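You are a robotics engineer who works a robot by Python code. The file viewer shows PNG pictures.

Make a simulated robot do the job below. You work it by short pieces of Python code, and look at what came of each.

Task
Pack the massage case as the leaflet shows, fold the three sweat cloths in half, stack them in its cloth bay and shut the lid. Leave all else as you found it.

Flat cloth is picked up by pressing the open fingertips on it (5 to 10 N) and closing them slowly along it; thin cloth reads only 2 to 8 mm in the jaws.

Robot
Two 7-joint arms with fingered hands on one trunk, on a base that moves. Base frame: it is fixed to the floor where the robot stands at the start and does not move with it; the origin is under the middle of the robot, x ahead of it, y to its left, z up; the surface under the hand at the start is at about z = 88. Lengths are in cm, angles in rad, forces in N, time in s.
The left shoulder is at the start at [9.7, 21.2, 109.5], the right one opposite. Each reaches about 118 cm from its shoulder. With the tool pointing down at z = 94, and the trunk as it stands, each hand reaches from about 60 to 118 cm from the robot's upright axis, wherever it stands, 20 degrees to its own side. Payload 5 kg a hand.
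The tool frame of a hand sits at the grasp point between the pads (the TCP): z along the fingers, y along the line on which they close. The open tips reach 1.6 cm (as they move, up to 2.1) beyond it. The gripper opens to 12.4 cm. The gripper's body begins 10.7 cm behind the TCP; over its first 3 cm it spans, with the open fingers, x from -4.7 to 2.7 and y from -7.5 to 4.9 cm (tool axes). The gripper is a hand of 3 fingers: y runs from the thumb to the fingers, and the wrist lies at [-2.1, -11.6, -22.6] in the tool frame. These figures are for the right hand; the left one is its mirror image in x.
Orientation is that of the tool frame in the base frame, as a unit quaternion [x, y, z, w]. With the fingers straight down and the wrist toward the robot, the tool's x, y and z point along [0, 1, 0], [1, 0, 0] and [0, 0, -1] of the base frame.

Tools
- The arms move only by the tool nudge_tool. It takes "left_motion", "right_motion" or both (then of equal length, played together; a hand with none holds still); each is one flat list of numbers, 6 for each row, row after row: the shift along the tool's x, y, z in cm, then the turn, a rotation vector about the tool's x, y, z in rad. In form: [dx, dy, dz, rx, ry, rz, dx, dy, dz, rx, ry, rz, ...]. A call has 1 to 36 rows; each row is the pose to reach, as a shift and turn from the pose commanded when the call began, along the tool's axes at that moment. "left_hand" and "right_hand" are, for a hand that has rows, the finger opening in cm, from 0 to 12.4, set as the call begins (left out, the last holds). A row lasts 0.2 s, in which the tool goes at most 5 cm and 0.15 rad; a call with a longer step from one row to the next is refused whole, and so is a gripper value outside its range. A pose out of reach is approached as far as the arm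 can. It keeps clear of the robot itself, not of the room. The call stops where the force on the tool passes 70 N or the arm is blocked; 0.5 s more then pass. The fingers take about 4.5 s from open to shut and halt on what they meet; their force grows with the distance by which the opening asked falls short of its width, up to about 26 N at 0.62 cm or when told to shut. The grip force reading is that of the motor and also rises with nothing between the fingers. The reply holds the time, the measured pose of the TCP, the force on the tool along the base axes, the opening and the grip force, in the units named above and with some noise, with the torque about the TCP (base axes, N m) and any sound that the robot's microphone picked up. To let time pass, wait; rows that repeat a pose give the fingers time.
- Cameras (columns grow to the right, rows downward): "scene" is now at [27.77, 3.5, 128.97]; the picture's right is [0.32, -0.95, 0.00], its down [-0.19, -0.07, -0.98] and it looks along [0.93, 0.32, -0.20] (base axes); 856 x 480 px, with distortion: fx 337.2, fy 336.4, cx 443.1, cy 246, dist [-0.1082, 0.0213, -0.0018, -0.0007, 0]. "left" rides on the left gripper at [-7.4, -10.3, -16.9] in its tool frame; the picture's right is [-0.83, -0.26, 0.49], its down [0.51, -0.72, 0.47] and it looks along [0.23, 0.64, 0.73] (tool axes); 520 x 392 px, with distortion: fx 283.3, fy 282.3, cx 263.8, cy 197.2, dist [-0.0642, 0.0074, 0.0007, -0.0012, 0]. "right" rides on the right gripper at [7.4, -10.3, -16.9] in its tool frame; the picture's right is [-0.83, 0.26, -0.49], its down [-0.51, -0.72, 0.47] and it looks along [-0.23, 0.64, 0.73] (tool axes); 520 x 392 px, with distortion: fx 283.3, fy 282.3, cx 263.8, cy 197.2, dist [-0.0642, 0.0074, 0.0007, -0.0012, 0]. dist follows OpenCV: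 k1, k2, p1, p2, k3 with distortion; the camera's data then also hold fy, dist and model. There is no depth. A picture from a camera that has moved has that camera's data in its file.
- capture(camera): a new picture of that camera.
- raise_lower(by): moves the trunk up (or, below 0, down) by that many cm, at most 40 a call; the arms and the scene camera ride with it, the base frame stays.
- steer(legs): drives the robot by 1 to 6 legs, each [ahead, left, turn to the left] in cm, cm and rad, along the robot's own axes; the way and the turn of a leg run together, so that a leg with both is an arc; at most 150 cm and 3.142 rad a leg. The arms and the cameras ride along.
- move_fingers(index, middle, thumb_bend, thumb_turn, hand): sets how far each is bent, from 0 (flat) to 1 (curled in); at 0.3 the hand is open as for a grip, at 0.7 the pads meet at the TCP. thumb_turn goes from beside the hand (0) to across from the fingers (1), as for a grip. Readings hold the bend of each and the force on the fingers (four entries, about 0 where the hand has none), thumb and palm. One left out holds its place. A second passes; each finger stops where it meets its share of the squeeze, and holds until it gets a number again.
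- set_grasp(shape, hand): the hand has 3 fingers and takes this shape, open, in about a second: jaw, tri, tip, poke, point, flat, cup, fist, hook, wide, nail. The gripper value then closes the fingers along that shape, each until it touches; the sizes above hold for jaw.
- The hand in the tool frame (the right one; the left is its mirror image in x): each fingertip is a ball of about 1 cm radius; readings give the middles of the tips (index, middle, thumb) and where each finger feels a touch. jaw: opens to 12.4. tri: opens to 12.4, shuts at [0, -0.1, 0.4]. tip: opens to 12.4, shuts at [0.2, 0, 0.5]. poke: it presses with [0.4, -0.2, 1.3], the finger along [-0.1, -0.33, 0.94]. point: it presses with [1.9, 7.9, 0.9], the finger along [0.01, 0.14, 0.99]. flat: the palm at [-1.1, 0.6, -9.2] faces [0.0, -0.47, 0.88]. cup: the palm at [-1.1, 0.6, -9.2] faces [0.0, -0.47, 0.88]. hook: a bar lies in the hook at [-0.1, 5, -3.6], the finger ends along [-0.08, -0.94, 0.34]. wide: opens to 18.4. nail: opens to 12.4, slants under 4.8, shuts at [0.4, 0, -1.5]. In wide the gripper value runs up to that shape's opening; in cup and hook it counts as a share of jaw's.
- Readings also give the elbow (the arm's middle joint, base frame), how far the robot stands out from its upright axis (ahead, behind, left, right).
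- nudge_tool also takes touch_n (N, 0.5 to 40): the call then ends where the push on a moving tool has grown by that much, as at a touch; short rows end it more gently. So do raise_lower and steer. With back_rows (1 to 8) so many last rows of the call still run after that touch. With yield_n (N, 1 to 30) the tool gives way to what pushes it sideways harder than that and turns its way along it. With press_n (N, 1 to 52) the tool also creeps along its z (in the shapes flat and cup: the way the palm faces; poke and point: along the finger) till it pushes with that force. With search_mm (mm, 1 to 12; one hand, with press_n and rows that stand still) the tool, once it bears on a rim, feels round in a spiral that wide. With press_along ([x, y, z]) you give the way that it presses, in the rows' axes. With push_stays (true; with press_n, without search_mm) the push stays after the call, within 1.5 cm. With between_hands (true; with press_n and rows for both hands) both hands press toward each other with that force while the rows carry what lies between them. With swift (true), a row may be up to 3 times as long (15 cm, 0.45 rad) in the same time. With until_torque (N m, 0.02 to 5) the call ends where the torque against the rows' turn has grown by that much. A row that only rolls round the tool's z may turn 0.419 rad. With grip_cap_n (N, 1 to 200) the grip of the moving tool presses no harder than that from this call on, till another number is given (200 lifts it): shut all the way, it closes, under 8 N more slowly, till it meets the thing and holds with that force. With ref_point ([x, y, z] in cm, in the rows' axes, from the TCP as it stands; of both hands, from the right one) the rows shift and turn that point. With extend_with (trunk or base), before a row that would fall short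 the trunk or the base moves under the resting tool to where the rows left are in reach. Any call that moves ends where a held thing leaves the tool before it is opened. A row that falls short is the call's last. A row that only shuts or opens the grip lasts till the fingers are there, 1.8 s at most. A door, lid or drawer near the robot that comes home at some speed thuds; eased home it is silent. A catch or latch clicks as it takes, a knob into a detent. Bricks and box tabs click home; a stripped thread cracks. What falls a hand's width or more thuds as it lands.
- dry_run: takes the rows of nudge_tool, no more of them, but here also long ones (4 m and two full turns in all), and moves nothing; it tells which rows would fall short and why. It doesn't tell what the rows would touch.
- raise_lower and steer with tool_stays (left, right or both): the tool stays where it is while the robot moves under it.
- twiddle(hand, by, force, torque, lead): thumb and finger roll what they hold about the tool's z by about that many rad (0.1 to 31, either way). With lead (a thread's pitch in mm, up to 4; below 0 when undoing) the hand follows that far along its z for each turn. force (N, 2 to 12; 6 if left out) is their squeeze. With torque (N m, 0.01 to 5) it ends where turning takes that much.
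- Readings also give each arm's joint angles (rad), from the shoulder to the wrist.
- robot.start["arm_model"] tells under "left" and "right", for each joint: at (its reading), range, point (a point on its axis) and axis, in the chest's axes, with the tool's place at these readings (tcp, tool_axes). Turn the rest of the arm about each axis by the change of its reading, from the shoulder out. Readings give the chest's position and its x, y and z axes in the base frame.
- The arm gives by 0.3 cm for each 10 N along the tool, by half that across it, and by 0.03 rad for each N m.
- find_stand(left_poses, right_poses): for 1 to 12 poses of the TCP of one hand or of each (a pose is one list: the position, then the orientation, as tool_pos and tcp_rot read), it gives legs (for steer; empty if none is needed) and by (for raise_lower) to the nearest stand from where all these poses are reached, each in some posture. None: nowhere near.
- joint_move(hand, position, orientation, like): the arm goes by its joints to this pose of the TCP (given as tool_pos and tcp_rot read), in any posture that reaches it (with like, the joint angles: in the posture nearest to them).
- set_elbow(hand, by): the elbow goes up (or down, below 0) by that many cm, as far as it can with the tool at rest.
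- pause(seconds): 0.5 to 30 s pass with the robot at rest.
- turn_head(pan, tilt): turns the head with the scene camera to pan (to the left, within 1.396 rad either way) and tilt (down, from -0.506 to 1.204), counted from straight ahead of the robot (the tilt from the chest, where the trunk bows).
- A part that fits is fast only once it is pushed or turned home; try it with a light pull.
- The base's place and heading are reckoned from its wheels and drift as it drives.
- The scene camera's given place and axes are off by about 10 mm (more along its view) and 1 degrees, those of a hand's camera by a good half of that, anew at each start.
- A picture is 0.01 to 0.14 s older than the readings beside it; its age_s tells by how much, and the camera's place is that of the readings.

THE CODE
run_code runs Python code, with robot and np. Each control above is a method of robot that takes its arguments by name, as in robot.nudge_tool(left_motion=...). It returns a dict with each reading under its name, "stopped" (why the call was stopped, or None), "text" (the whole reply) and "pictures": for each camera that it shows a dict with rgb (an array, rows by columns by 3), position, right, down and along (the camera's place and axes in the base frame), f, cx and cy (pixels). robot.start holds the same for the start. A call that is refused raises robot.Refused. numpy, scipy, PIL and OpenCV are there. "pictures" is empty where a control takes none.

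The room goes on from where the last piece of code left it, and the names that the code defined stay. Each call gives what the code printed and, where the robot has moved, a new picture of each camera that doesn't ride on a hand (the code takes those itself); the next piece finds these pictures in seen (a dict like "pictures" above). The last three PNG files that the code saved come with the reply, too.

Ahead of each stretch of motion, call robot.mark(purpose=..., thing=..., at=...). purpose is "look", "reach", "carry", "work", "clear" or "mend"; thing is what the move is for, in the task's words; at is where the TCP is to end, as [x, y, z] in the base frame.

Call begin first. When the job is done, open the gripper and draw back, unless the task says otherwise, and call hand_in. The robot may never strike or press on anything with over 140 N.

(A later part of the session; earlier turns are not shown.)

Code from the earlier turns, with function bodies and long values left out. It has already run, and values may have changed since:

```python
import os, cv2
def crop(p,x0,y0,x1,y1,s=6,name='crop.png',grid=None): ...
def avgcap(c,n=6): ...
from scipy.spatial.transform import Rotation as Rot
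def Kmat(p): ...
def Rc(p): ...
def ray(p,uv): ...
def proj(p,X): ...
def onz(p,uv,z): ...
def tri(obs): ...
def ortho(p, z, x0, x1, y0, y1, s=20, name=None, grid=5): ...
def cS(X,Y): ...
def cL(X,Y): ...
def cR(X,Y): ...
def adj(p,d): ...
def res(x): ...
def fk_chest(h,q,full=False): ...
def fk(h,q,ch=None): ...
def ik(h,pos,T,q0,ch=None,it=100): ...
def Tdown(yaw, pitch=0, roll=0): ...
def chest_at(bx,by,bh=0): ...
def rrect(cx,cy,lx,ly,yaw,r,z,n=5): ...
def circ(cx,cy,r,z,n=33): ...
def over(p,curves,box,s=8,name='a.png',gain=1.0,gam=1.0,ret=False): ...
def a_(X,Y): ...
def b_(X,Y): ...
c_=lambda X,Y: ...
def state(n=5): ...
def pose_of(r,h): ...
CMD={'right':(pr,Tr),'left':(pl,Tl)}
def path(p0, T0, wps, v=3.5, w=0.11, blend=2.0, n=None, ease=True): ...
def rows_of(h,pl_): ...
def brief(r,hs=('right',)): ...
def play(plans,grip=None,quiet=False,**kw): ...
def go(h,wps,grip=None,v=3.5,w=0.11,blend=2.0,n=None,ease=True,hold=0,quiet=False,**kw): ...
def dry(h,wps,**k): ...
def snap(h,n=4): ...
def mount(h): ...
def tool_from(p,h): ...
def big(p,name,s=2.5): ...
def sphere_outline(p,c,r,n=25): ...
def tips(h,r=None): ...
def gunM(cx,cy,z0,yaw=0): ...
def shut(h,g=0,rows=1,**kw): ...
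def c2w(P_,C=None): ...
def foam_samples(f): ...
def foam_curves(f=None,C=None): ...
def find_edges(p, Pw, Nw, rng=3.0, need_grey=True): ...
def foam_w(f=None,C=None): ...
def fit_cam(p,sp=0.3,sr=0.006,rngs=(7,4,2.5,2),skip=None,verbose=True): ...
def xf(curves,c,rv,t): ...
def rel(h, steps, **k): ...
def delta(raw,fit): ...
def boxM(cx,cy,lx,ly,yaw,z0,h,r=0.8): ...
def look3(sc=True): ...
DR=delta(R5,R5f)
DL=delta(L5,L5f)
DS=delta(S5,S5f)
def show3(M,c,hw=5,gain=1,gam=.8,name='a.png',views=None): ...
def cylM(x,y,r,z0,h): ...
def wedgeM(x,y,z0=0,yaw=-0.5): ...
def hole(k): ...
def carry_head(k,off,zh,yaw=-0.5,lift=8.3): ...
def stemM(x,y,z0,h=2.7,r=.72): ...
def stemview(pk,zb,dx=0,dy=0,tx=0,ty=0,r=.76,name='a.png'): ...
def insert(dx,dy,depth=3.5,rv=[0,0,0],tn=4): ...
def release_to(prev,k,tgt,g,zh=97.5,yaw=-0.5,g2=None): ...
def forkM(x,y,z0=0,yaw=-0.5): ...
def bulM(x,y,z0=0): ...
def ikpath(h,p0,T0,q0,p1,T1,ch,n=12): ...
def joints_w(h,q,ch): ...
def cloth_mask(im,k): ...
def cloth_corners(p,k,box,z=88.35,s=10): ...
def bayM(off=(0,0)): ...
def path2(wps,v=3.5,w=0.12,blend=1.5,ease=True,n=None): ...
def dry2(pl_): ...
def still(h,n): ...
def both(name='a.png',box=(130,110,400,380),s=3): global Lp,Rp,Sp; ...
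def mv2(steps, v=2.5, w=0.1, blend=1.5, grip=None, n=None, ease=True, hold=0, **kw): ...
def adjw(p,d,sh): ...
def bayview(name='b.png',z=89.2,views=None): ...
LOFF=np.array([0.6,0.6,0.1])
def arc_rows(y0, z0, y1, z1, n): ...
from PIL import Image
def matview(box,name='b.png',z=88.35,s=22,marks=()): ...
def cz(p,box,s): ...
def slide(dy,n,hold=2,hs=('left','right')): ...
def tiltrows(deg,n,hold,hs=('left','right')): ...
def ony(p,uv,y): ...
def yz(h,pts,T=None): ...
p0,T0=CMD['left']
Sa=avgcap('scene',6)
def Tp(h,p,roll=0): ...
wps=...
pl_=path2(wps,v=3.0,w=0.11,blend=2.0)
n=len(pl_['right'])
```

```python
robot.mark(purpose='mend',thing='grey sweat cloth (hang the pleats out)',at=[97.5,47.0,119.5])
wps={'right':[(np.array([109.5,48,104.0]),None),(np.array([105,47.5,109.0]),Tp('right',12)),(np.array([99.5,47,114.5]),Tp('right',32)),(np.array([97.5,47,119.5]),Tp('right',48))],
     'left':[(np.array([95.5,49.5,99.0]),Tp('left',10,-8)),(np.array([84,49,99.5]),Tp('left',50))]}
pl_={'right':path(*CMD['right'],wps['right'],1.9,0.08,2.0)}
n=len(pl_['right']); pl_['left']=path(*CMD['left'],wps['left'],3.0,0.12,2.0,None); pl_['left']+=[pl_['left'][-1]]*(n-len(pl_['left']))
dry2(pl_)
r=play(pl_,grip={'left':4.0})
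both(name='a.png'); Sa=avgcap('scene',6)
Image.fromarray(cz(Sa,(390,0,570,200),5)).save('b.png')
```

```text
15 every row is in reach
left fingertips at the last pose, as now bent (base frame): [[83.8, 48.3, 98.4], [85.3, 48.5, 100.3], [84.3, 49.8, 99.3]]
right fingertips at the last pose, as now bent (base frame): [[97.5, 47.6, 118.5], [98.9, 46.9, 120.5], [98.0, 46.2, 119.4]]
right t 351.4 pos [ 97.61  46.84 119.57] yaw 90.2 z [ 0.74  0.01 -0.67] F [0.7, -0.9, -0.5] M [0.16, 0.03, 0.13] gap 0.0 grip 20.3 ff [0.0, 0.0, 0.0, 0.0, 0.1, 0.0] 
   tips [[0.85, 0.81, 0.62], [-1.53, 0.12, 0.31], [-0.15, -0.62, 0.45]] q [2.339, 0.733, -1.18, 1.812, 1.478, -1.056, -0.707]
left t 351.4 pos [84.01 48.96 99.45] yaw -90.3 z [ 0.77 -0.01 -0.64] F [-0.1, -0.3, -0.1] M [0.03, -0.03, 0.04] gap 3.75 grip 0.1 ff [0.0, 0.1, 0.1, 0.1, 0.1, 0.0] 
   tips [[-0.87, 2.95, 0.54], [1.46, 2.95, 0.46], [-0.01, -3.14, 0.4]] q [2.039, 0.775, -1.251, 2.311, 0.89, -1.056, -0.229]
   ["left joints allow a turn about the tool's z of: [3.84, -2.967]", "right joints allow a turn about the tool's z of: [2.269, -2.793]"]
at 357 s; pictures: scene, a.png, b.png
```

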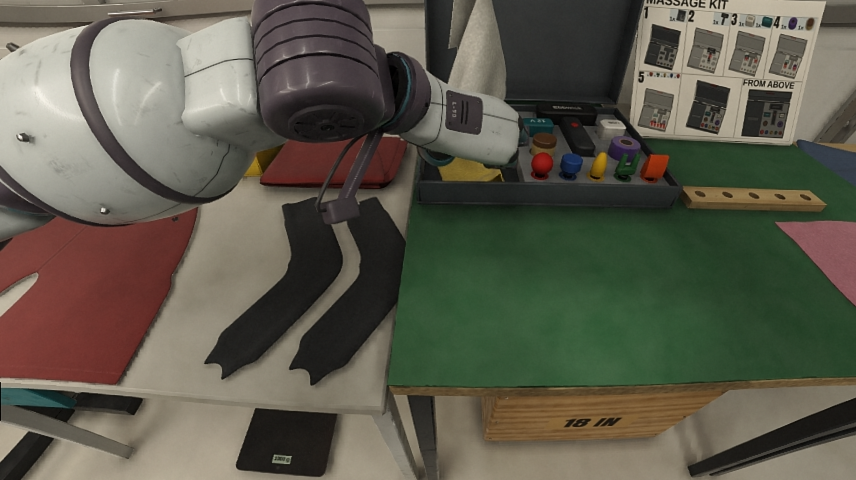

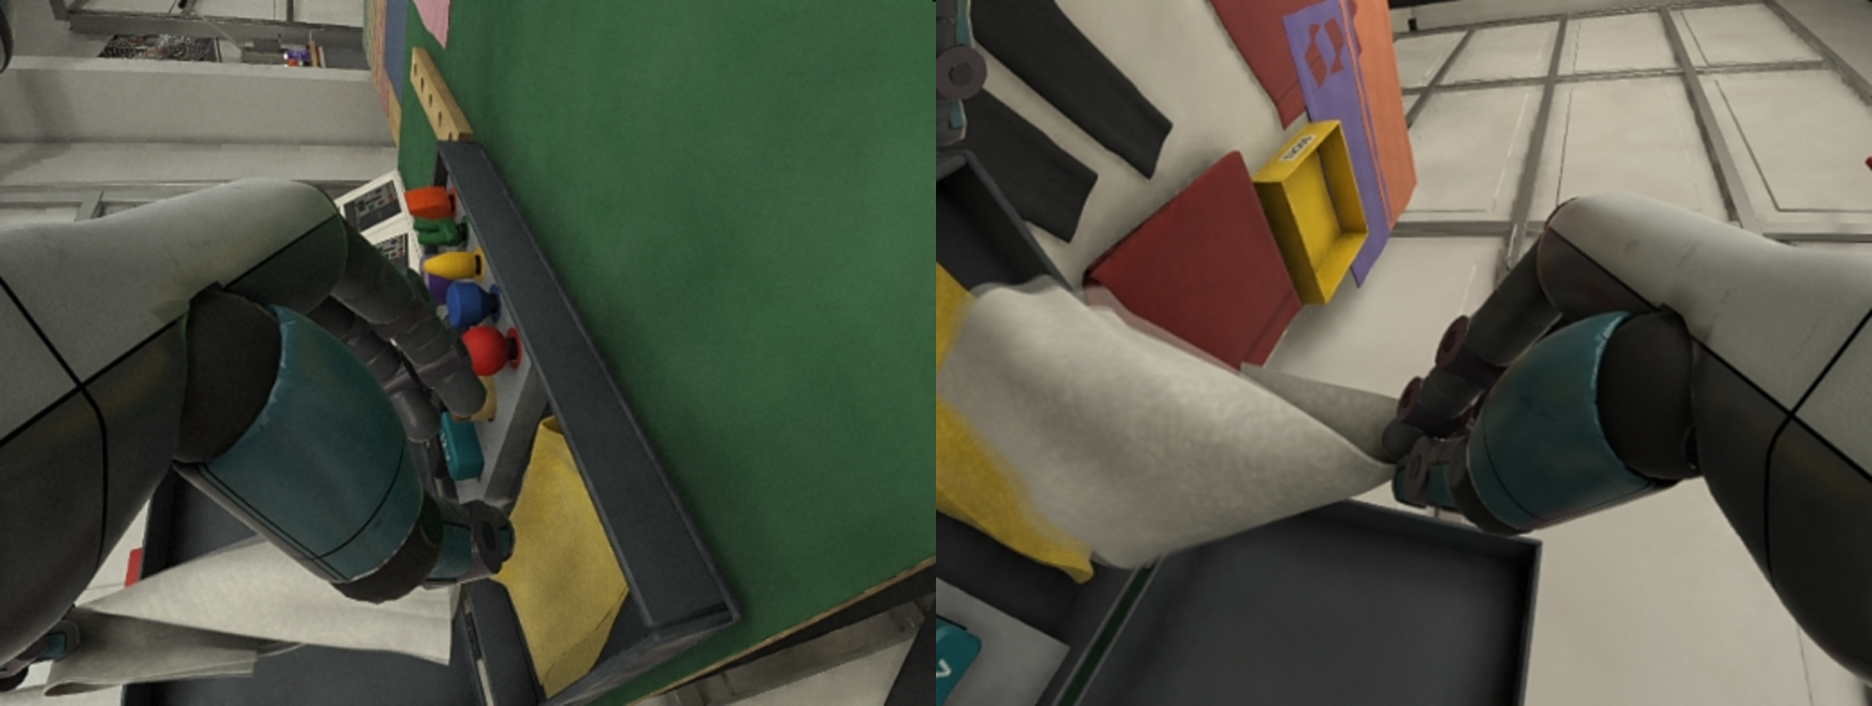

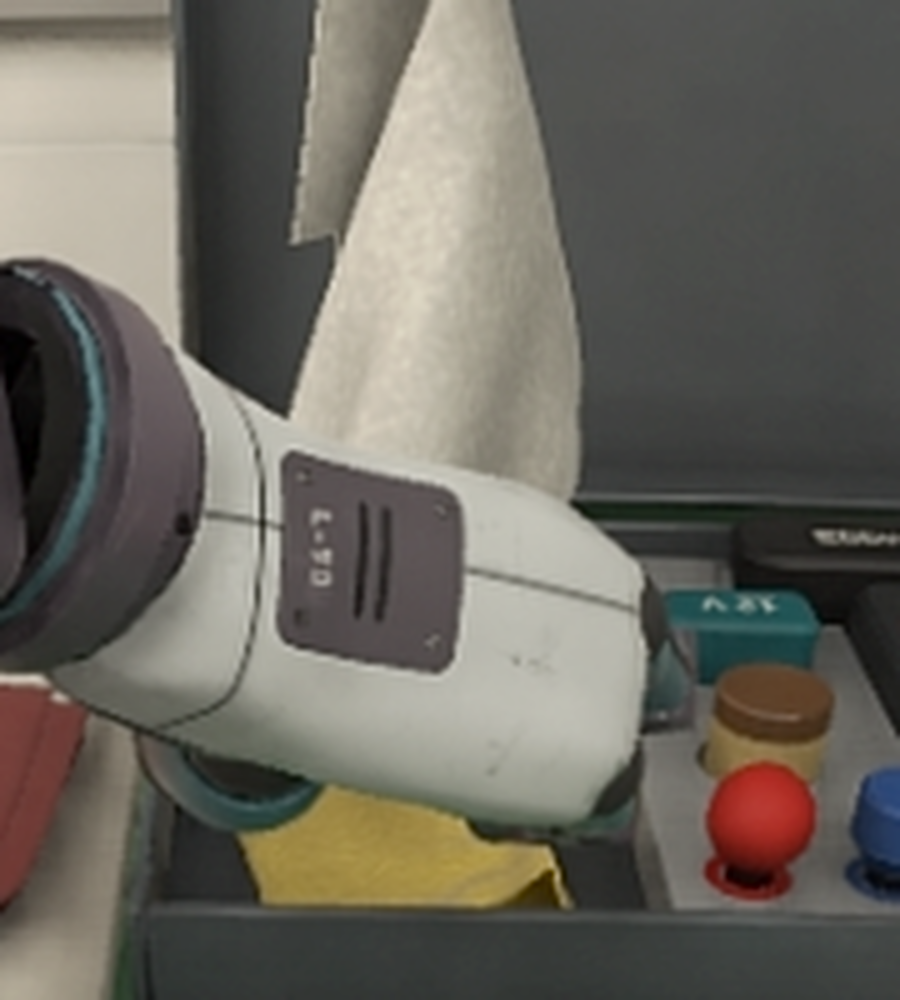

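```python
robot.pause(seconds=0.5) if False else None
both(name='a.png'); Sa=avgcap('scene',4)
Image.fromarray(cz(Lp,(0,270,330,392),5)).save('b.png')
Lw,Rw,Sw=adjw(Lp,DL,LOFF),adj(Rp,DR),adj(Sa,DS)
def onx(p,uv,x):
    d=ray(p,uv); return p['position']+d*(x-p['position'][0])/d[0]
for x in (93,95,97,99,101):
    P=onx(Lw,(249,368),x); print(P.round(1),np.linalg.norm(P-CMD['right'][0]).round(1),proj(Sw,P).round(0),proj(Rw,P).round(0))
```

```text
[ 93.   53.7 100. ] 21.3 [431. 121.] [ 92. 150.]
[95.  53.3 99.7] 21.1 [433. 118.] [ 98. 167.]
[97.  52.9 99.3] 21.1 [436. 114.] [104. 184.]
[99.  52.5 99. ] 21.4 [438. 111.] [110. 198.]
[101.   52.2  98.7] 21.8 [441. 108.] [115. 212.]
at 357 s; pictures: a.png, b.png
```

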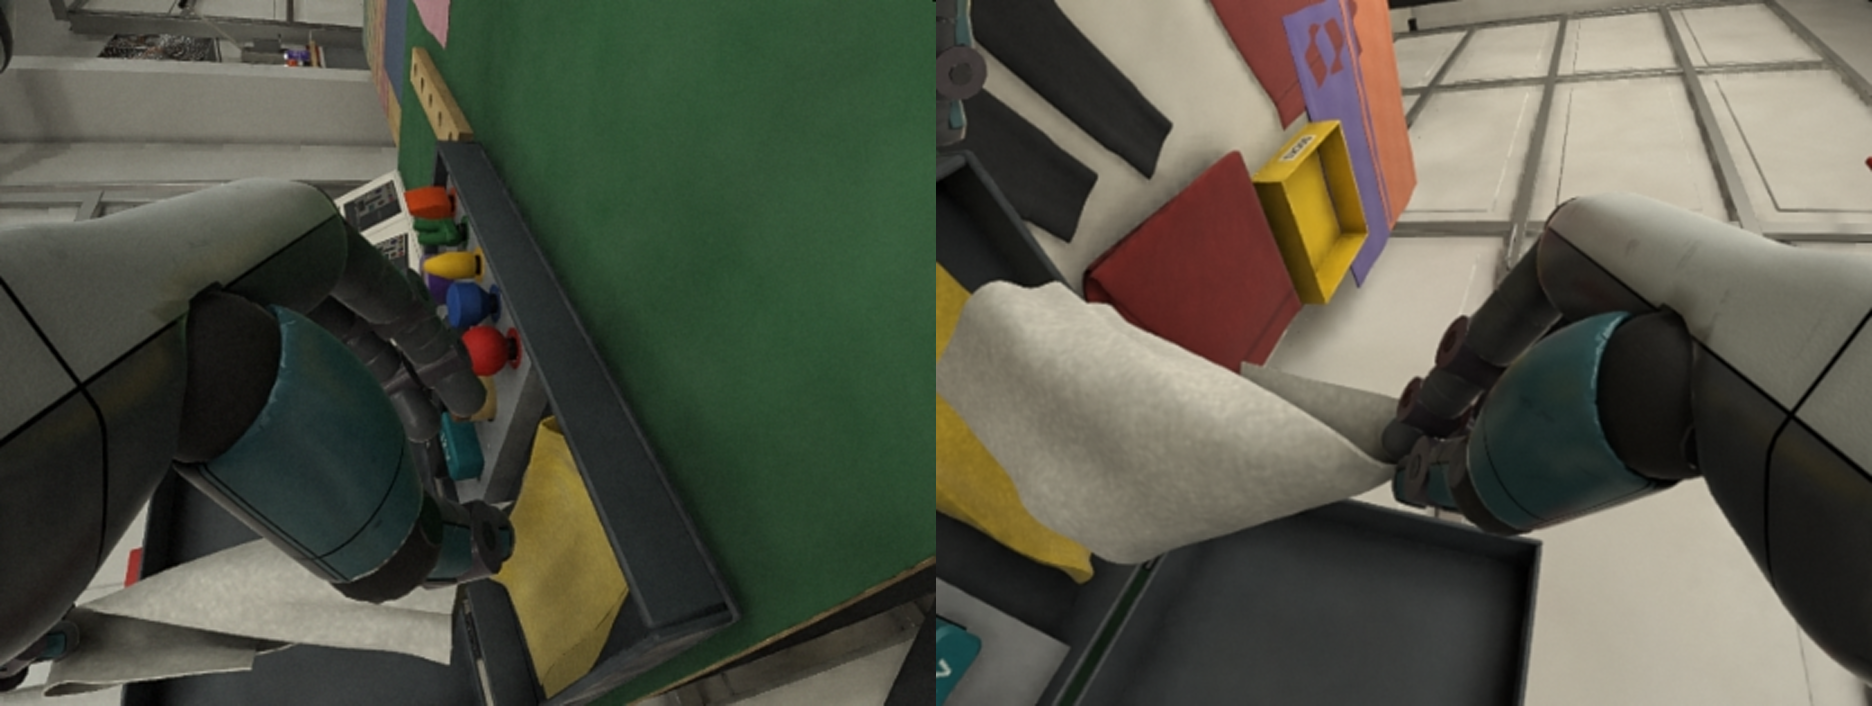

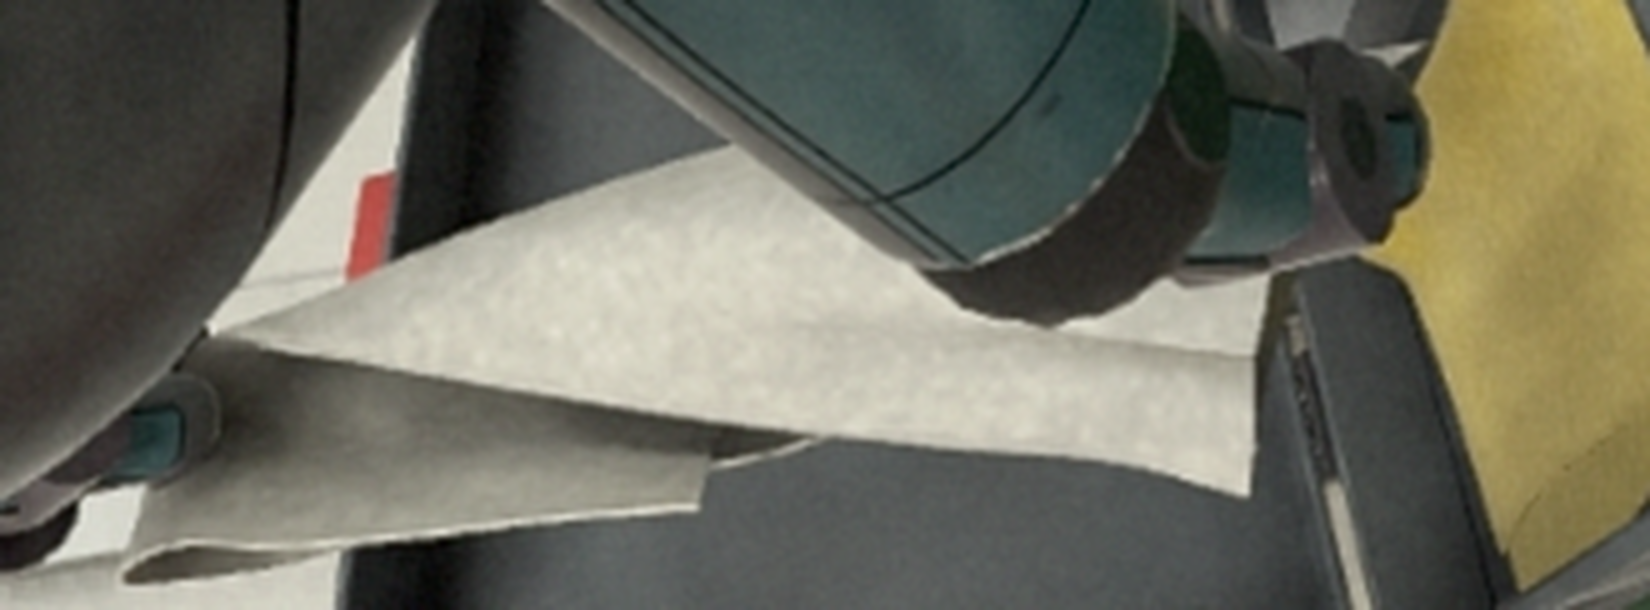

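```python
Image.fromarray(np.hstack([cz(Sa,(430,0,520,90),8),cz(Rp,(150,170,270,290),6)])).save('a.png')
FL,e=tri([(Lw,(139.6,372.2)),(Sw,(448.2,48.6)),(Rw,(170.3,202))]); print(FL,e)
print(tri([(Lw,(141.5,361.2)),(Sw,(457,47))]))
# points on the far edge (outer edge of the flap): match left-cam points to the scene's left outline
for uv in [(110,375),(80,378.5),(50,381),(25,386)]:
    print(uv,[(onx(Lw,uv,x).round(1),proj(Sw,onx(Lw,uv,x)).round(0),proj(Rw,onx(Lw,uv,x)).round(0)) for x in (97,99,101)])
```

```text
[ 96.92  50.97 109.35] [array([-0.1, -1.2]), array([-0.2,  0.9]), array([ 1.6, -0. ])]
(array([ 98.4 ,  49.65, 109.37]), [array([ 0.4, -0.8]), array([-0.4, -0.3])])
(110, 375) [(array([ 97. ,  50.8, 111.9]), array([450.,  30.]), array([195., 206.])), (array([ 99. ,  50.2, 112.4]), array([453.,  23.]), array([205., 225.])), (array([101. ,  49.7, 112.9]), array([456.,  17.]), array([215., 243.]))]
(80, 378.5) [(array([ 97. ,  50.5, 114.5]), array([451.,  10.]), array([220., 210.])), (array([ 99. ,  50. , 115.1]), array([455.,   3.]), array([231., 230.])), (array([101. ,  49.4, 115.8]), array([458.,  -5.]), array([242., 249.]))]
(50, 381) [(array([ 97. ,  50.2, 117. ]), array([454., -10.]), array([246., 215.])), (array([ 99. ,  49.7, 117.8]), array([457., -19.]), array([259., 236.])), (array([101. ,  49.1, 118.6]), array([461., -28.]), array([270., 256.]))]
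(25, 386) [(array([ 97. ,  50.3, 118.9]), array([454., -28.]), array([270., 217.])), (array([ 99. ,  49.7, 119.9]), array([457., -38.]), array([283., 239.])), (array([101. ,  49.1, 120.8]), array([461., -47.]), array([296., 259.]))]
at 357 s; pictures: a.png
```

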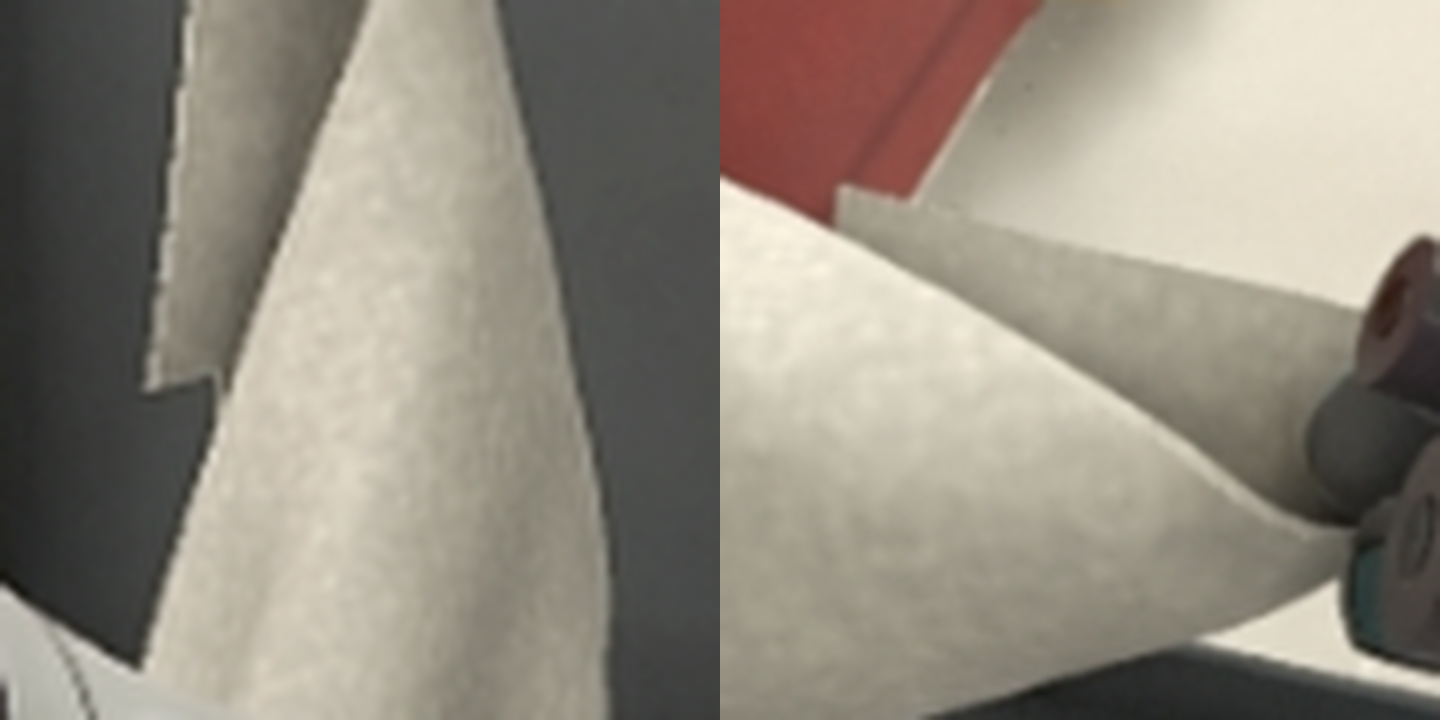

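```python
def Troll(deg,yaw=0): return Rot.from_euler('z',yaw,degrees=True).as_matrix()@Rot.from_euler('x',deg,degrees=True).as_matrix()@Tdown(0)
Tg=Troll(-76)
wps=[(np.array([86,57,104.0]),Rot.from_euler('y',-15,degrees=True).as_matrix()@Troll(-30,-35)),(np.array([95,58,111.5]),Troll(-68,0)),(np.array([98.6,56.0,112.5]),Tg)]
pl_=path(*CMD['left'],wps,3.0,0.125,1.5)
dry2({'left':pl_})
dry2({'left':pl_+path(*pl_[-1],[(np.array([98.6,50.9,111.3]),Tg)],2.0)})
for p,T in pl_: print(p.round(1),'wrist',(p+T@np.array([2.1,-11.6,-22.6])).round(1),'cam',(p+T@np.array([-7.4,-10.3,-16.9])).round(1))
```

```text
23 every row is in reach
left fingertips at the last pose, as now bent (base frame): [[101.4, 55.5, 113.3], [101.5, 56.0, 110.9], [95.4, 55.7, 112.4]]
28 every row is in reach
left fingertips at the last pose, as now bent (base frame): [[101.4, 50.3, 112.1], [101.6, 50.9, 109.7], [95.5, 50.6, 111.2]]
[84.1 49.2 99.6] wrist [ 68.4  60.9 115.9] cam [ 66.4  59.4 105.1]
[84.2 49.7 99.8] wrist [ 69.1  61.5 116.6] cam [ 66.4  59.4 106. ]
[ 84.4  50.3 100.2] wrist [ 70.1  62.4 117.5] cam [ 66.7  59.4 107.4]
[ 84.5  51.  100.6] wrist [ 71.1  63.4 118.4] cam [ 67.   59.6 108.8]
[ 84.7  51.7 101. ] wrist [ 72.1  64.5 119.2] cam [ 67.5  59.8 110.2]
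[ 84.9  52.4 101.4] wrist [ 73.2  65.6 119.8] cam [ 68.   60.1 111.6]
[ 85.   53.1 101.8] wrist [ 74.3  66.9 120.4] cam [ 68.7  60.5 113. ]
[ 85.2  53.8 102.2] wrist [ 75.3  68.1 120.8] cam [ 69.5  61.  114.4]
[ 85.4  54.5 102.6] wrist [ 76.3  69.4 121.1] cam [ 70.4  61.6 115.7]
[ 85.6  55.2 103. ] wrist [ 77.2  70.8 121.3] cam [ 71.4  62.3 117. ]
[ 85.7  55.9 103.4] wrist [ 78.1  72.2 121.4] cam [ 72.5  63.1 118.2]
[ 85.9  56.6 103.8] wrist [ 78.9  73.6 121.4] cam [ 73.6  64.  119.3]
[ 86.5  57.  104.4] wrist [ 79.8  74.9 121.3] cam [ 75.   64.9 120.3]
[ 87.6  57.2 105.4] wrist [ 80.6  76.1 120.9] cam [ 76.4  65.8 121.1]
[ 88.8  57.3 106.3] wrist [ 81.4  77.1 120.5] cam [ 77.9  66.6 121.8]
[ 89.9  57.4 107.3] wrist [ 82.   78.  120.1] cam [ 79.3  67.5 122.5]
[ 91.1  57.6 108.2] wrist [ 82.5  78.7 119.6] cam [ 80.6  68.3 123.1]
[ 92.2  57.7 109.2] wrist [ 82.9  79.2 119.1] cam [ 81.9  69.1 123.7]
[ 93.4  57.8 110.1] wrist [ 83.1  79.6 118.6] cam [ 83.1  69.9 124.1]
[ 94.6  57.9 111.1] wrist [ 83.4  79.6 118.2] cam [ 84.3  70.5 124.5]
[ 96.3  57.2 111.8] wrist [ 84.7  79.3 117.3] cam [ 86.   70.8 124.4]
[ 97.8  56.4 112.3] wrist [ 86.2  78.8 116.4] cam [ 87.5  70.7 124. ]
[ 98.6  56.  112.5] wrist [ 87.   78.4 115.9] cam [ 88.3  70.6 123.8]
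at 357 s; pictures: scene
```

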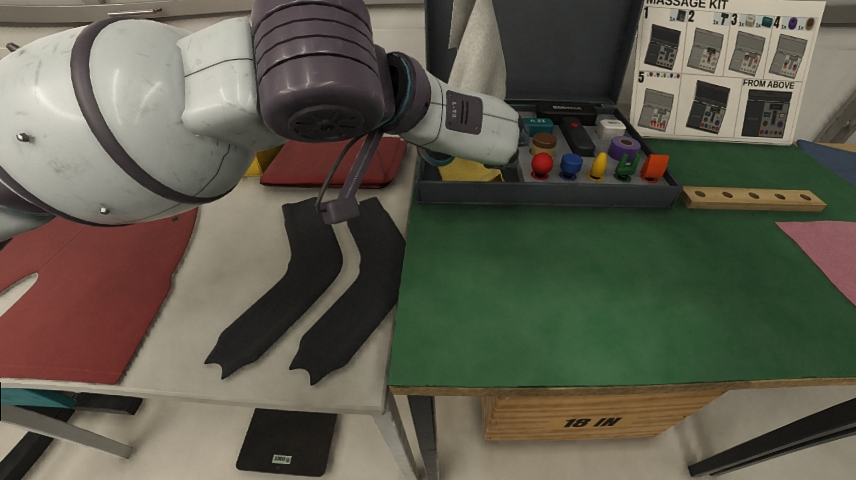

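```python
robot.mark(purpose='mend',thing='grey sweat cloth (take its free corner)',at=[98.6,50.9,111.3])
r=play({'left':pl_},grip=3.4)
both(name='a.png'); Sa=avgcap('scene',6)
Image.fromarray(cz(Sa,(390,0,570,200),5)).save('b.png')
```

```text
left t 362.2 pos [ 98.56  56.18 112.48] yaw 0.4 z [ 0.01 -0.97 -0.24] F [-0.5, -0.1, 0.3] M [0.07, 0.03, 0.07] gap 3.4 grip 0.1 ff [0.0, 0.0, 0.1, 0.0, 0.0, 0.0] 
   tips [[-0.88, 2.7, 0.53], [1.54, 2.77, 0.47], [0.0, -2.82, 0.41]] q [1.763, 0.859, -0.857, 1.855, 1.452, -0.63, 1.365]
   ["left joints allow a turn about the tool's z of: [3.665, -2.618]"]
at 362 s; pictures: scene, a.png, b.png
```

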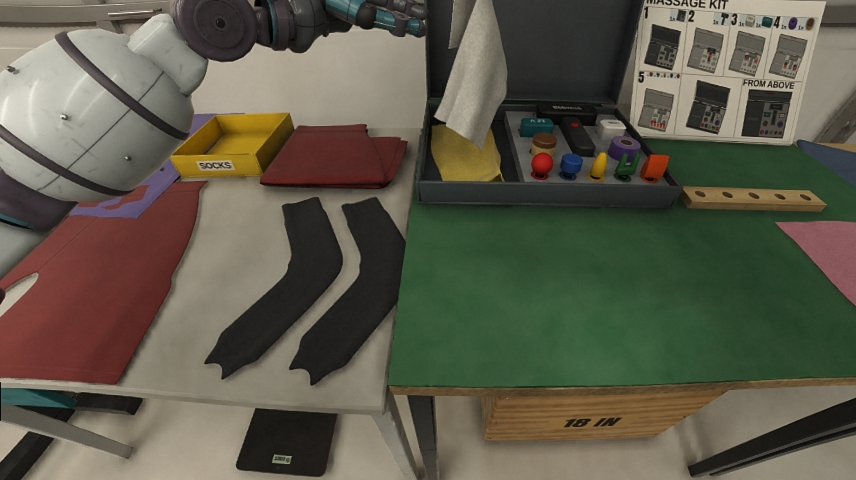

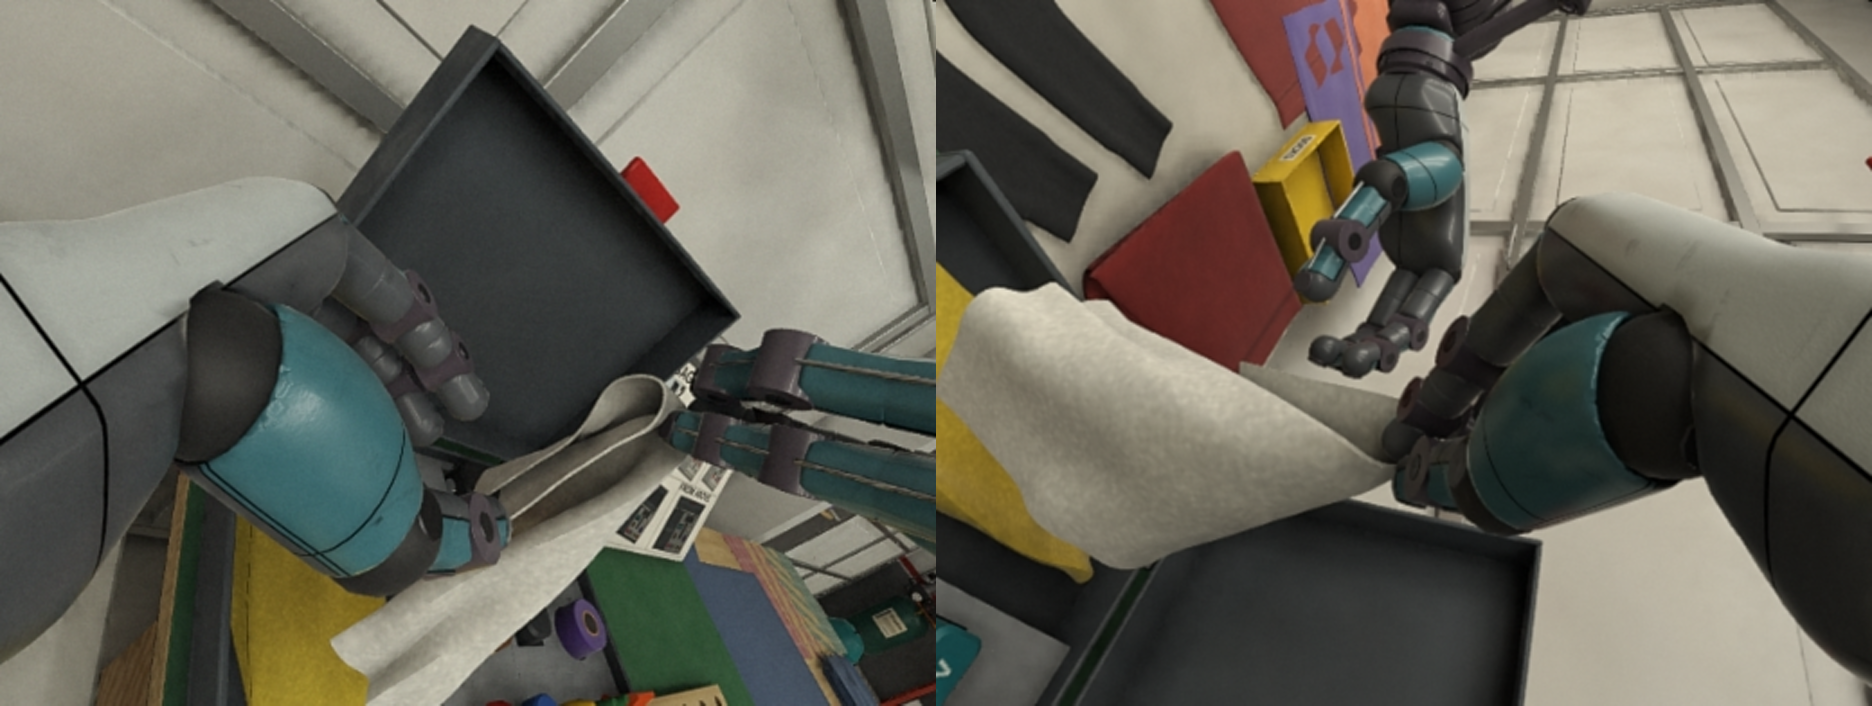

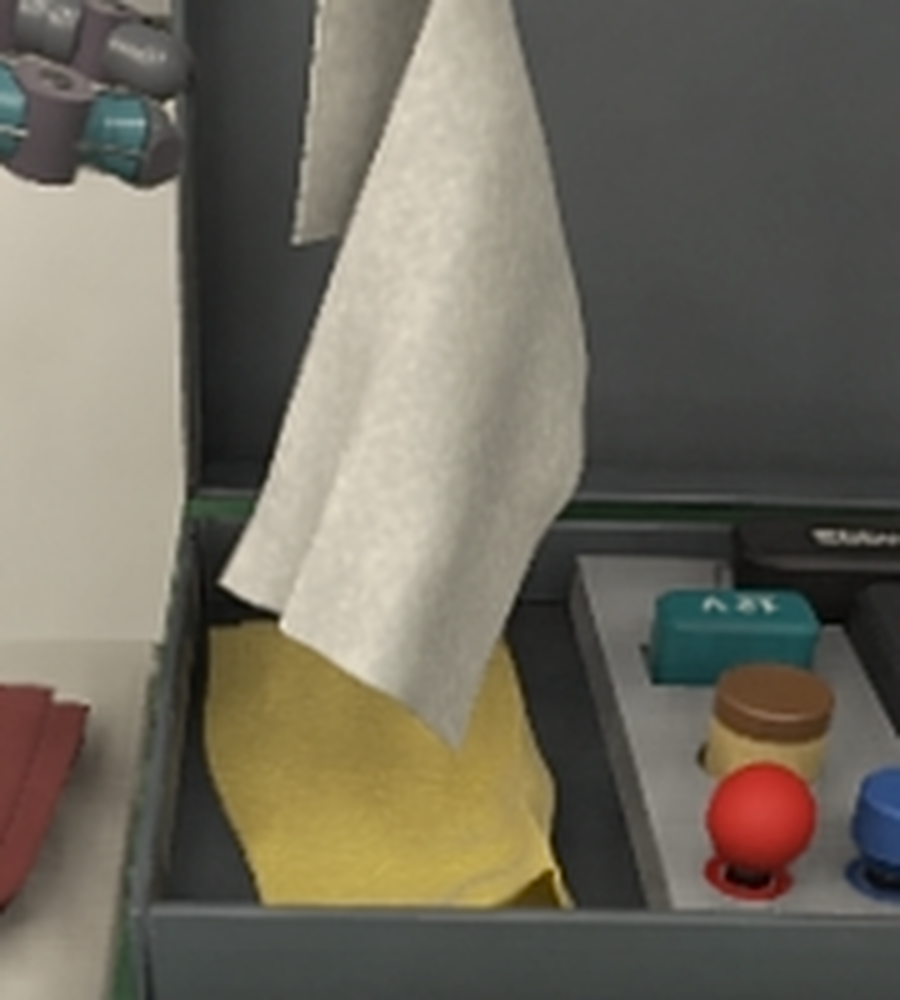

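```python
Lw0,Rw,Sw=adj(Lp,DL),adj(Rp,DR),adj(Sa,DS)
tp=tips('left')
print(tp.round(2))
for t in tp: print('R',proj(Rw,t).round(1),'S',proj(Sw,t).round(1),'L',proj(Lw0,t).round(1))
def ov(p,box,s,pts):
    im=cz(p,box,s).copy()
    for P in pts:
        uv=(proj(p,P)-np.array(box[:2])+0.5)*s; d=np.linalg.norm(P-p['position'])
        cv2.circle(im,(int(uv[0]),int(uv[1])),int(1.05*p['f']/d*s),(255,0,0),1)
    return im
Image.fromarray(np.hstack([ov(Rw,(160,130,280,250),7,tp),ov(Sw,(390,0,474,84),10,tp)])).save('a.png')
Image.fromarray(ov(Lw0,(200,180,420,340),6,tp)).save('b.png')
```

```text
[[101.27  55.47 113.2 ]
 [101.33  56.12 110.87]
 [ 95.74  55.76 112.38]]
R [237.4 201.4] S [417.5  15. ] L [258.5 219.6]
R [220.4 196.2] S [414.1  31.8] L [233.3 233.3]
R [216.3 159.7] S [413.6  29.1] L [267.6 288.6]
at 362 s; pictures: a.png, b.png
```

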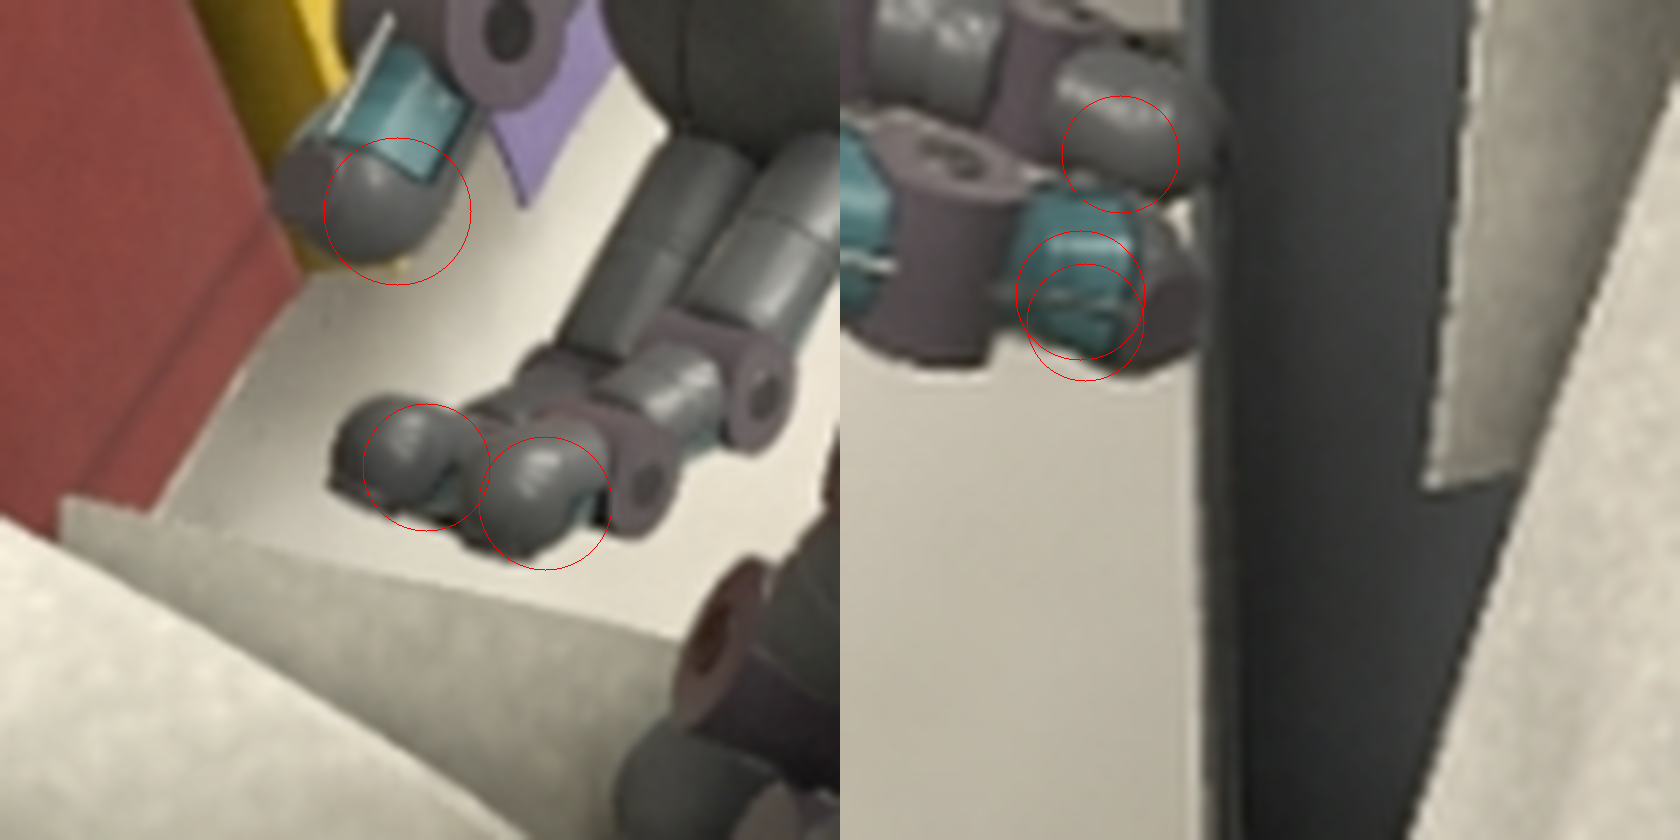

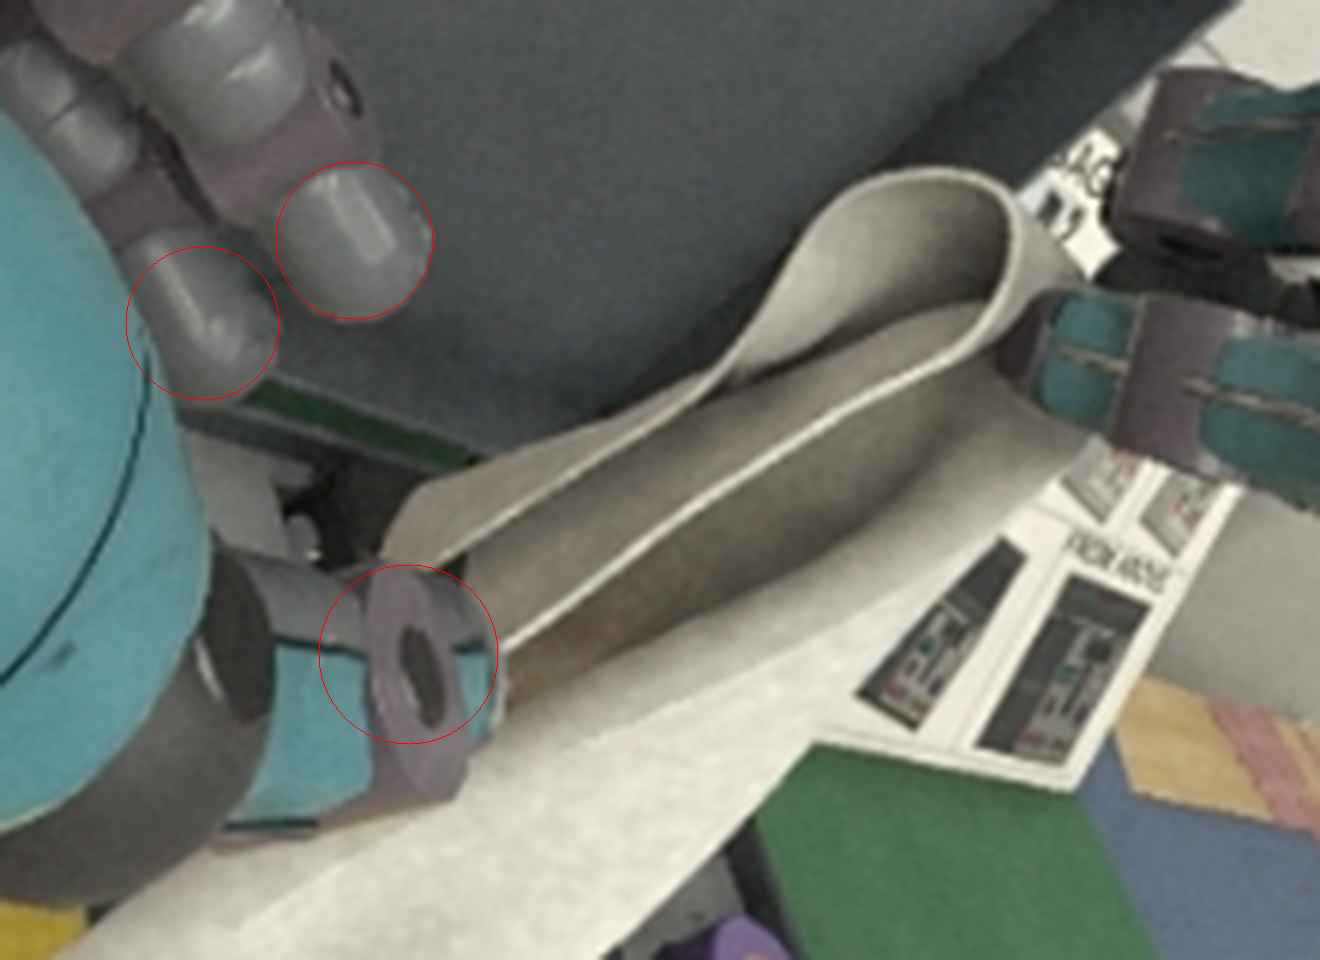

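```python
a,e=tri([(Rw,(234.0,199.0)),(Sw,(420.3,12.3))]); print('index',a.round(2),(tp[0]-a).round(2),e)
b,e=tri([(Rw,(216.3,194.0)),(Sw,(419.5,30.0))]); print('middle',b.round(2),(tp[1]-b).round(2),e)
def along(p,uv,ys):
    return [ony(p,uv,y) for y in ys]
Lw=adjw(Lp,DL,[0.4,0.55,0.0])
for uv in [(284,287.5),(300,274.5),(315,264),(335,251.5)]:
    print('edge1',uv)
    for P in along(Lw,uv,(50.0,50.5,51.0)): print('   ',P.round(1),'S',proj(Sw,P).round(0),'R',proj(Rw,P).round(0))
for uv in [(274,272.5),(290,262),(305,253),(320,242)]:
    print('edge2',uv)
    for P in along(Lw,uv,(47,48,49,50)): print('   ',P.round(1),'S',proj(Sw,P).round(0),'R',proj(Rw,P).round(0))
print('FL in left',proj(Lw,FL))
```

```text
index [100.19  54.89 113.54] [ 1.07  0.58 -0.34] [array([ 2. , -0.4]), array([0.7, 1.4])]
middle [ 99.93  55.15 111.32] [ 1.41  0.97 -0.45] [array([ 0.8, -0.2]), array([0.3, 0.5])]
edge1 (284, 287.5)
    [ 97.3  50.  110.1] S [455.  44.] R [175. 213.]
    [ 97.1  50.5 110.4] S [451.  41.] R [180. 208.]
    [ 96.8  51.  110.8] S [448.  39.] R [185. 202.]
edge1 (300, 274.5)
    [ 97.5  50.  112. ] S [455.  29.] R [195. 216.]
    [ 97.2  50.5 112.3] S [451.  27.] R [199. 211.]
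    [ 97.   51.  112.6] S [448.  25.] R [203. 205.]
edge1 (315, 264)
    [ 97.5  50.  113.7] S [455.  16.] R [212. 218.]
    [ 97.3  50.5 114. ] S [452.  14.] R [216. 212.]
    [ 97.   51.  114.2] S [448.  12.] R [220. 206.]
edge1 (335, 251.5)
    [ 97.4  50.  115.8] S [455.  -1.] R [234. 220.]
    [ 97.2  50.5 116. ] S [452.  -2.] R [237. 213.]
    [ 96.9  51.  116.2] S [448.  -4.] R [240. 207.]
edge2 (274, 272.5)
    [100.9  47.  107.4] S [473.  56.] R [153. 259.]
    [100.3  48.  108.1] S [467.  52.] R [161. 248.]
    [ 99.7  49.  108.8] S [461.  48.] R [170. 236.]
    [ 99.1  50.  109.5] S [454.  44.] R [178. 225.]
edge2 (290, 262)
    [100.8  47.  109.7] S [473.  41.] R [172. 262.]
    [100.2  48.  110.3] S [467.  37.] R [180. 250.]
    [ 99.6  49.  110.9] S [461.  34.] R [188. 238.]
    [ 99.   50.  111.5] S [454.  30.] R [196. 227.]
edge2 (305, 253)
    [100.6  47.  111.7] S [474.  27.] R [190. 264.]
    [100.   48.  112.2] S [468.  24.] R [198. 252.]
    [ 99.5  49.  112.7] S [461.  20.] R [205. 240.]
    [ 98.9  50.  113.3] S [455.  17.] R [212. 227.]
edge2 (320, 242)
    [100.6  47.  113.6] S [475.  12.] R [210. 267.]
    [100.1  48.  114.1] S [468.  10.] R [216. 254.]
    [ 99.5  49.  114.5] S [462.   7.] R [223. 242.]
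    [ 98.9  50.  115. ] S [455.   4.] R [229. 229.]
FL in left [272.14 294.6 ]
at 362 s; pictures: none, as the robot has not moved
```

```python
r=go('left',[(np.array([97.1,53.5,111.6]),Tg),(np.array([97.0,50.7,111.05]),Tg)],grip=2.0,v=1.0,blend=0.7)
both(name='a.png'); Sa=avgcap('scene',6)
Image.fromarray(np.hstack([cz(Rp,(130,150,250,270),7),cz(Sa,(410,0,494,84),10)])).save('b.png')
Image.fromarray(cz(Lp,(200,160,420,320),6)).save('c.png')
```

```text
left t 364.4 pos [ 96.94  50.56 111.09] yaw -0.1 z [-0.   -0.97 -0.24] F [-0.2, 0.0, 0.2] M [0.05, 0.02, 0.03] gap 1.84 grip 0.0 ff [0.0, 0.0, 0.0, 0.0, 0.0, 0.1] 
   tips [[-0.83, 1.95, 0.51], [1.53, 1.99, 0.56], [0.05, -2.1, 0.4]] q [1.751, 0.792, -0.888, 1.908, 1.269, -0.621, 1.527]
   ["left joints allow a turn about the tool's z of: [0.349, -2.618]"]
at 364 s; pictures: scene, a.png, b.png, c.png
```

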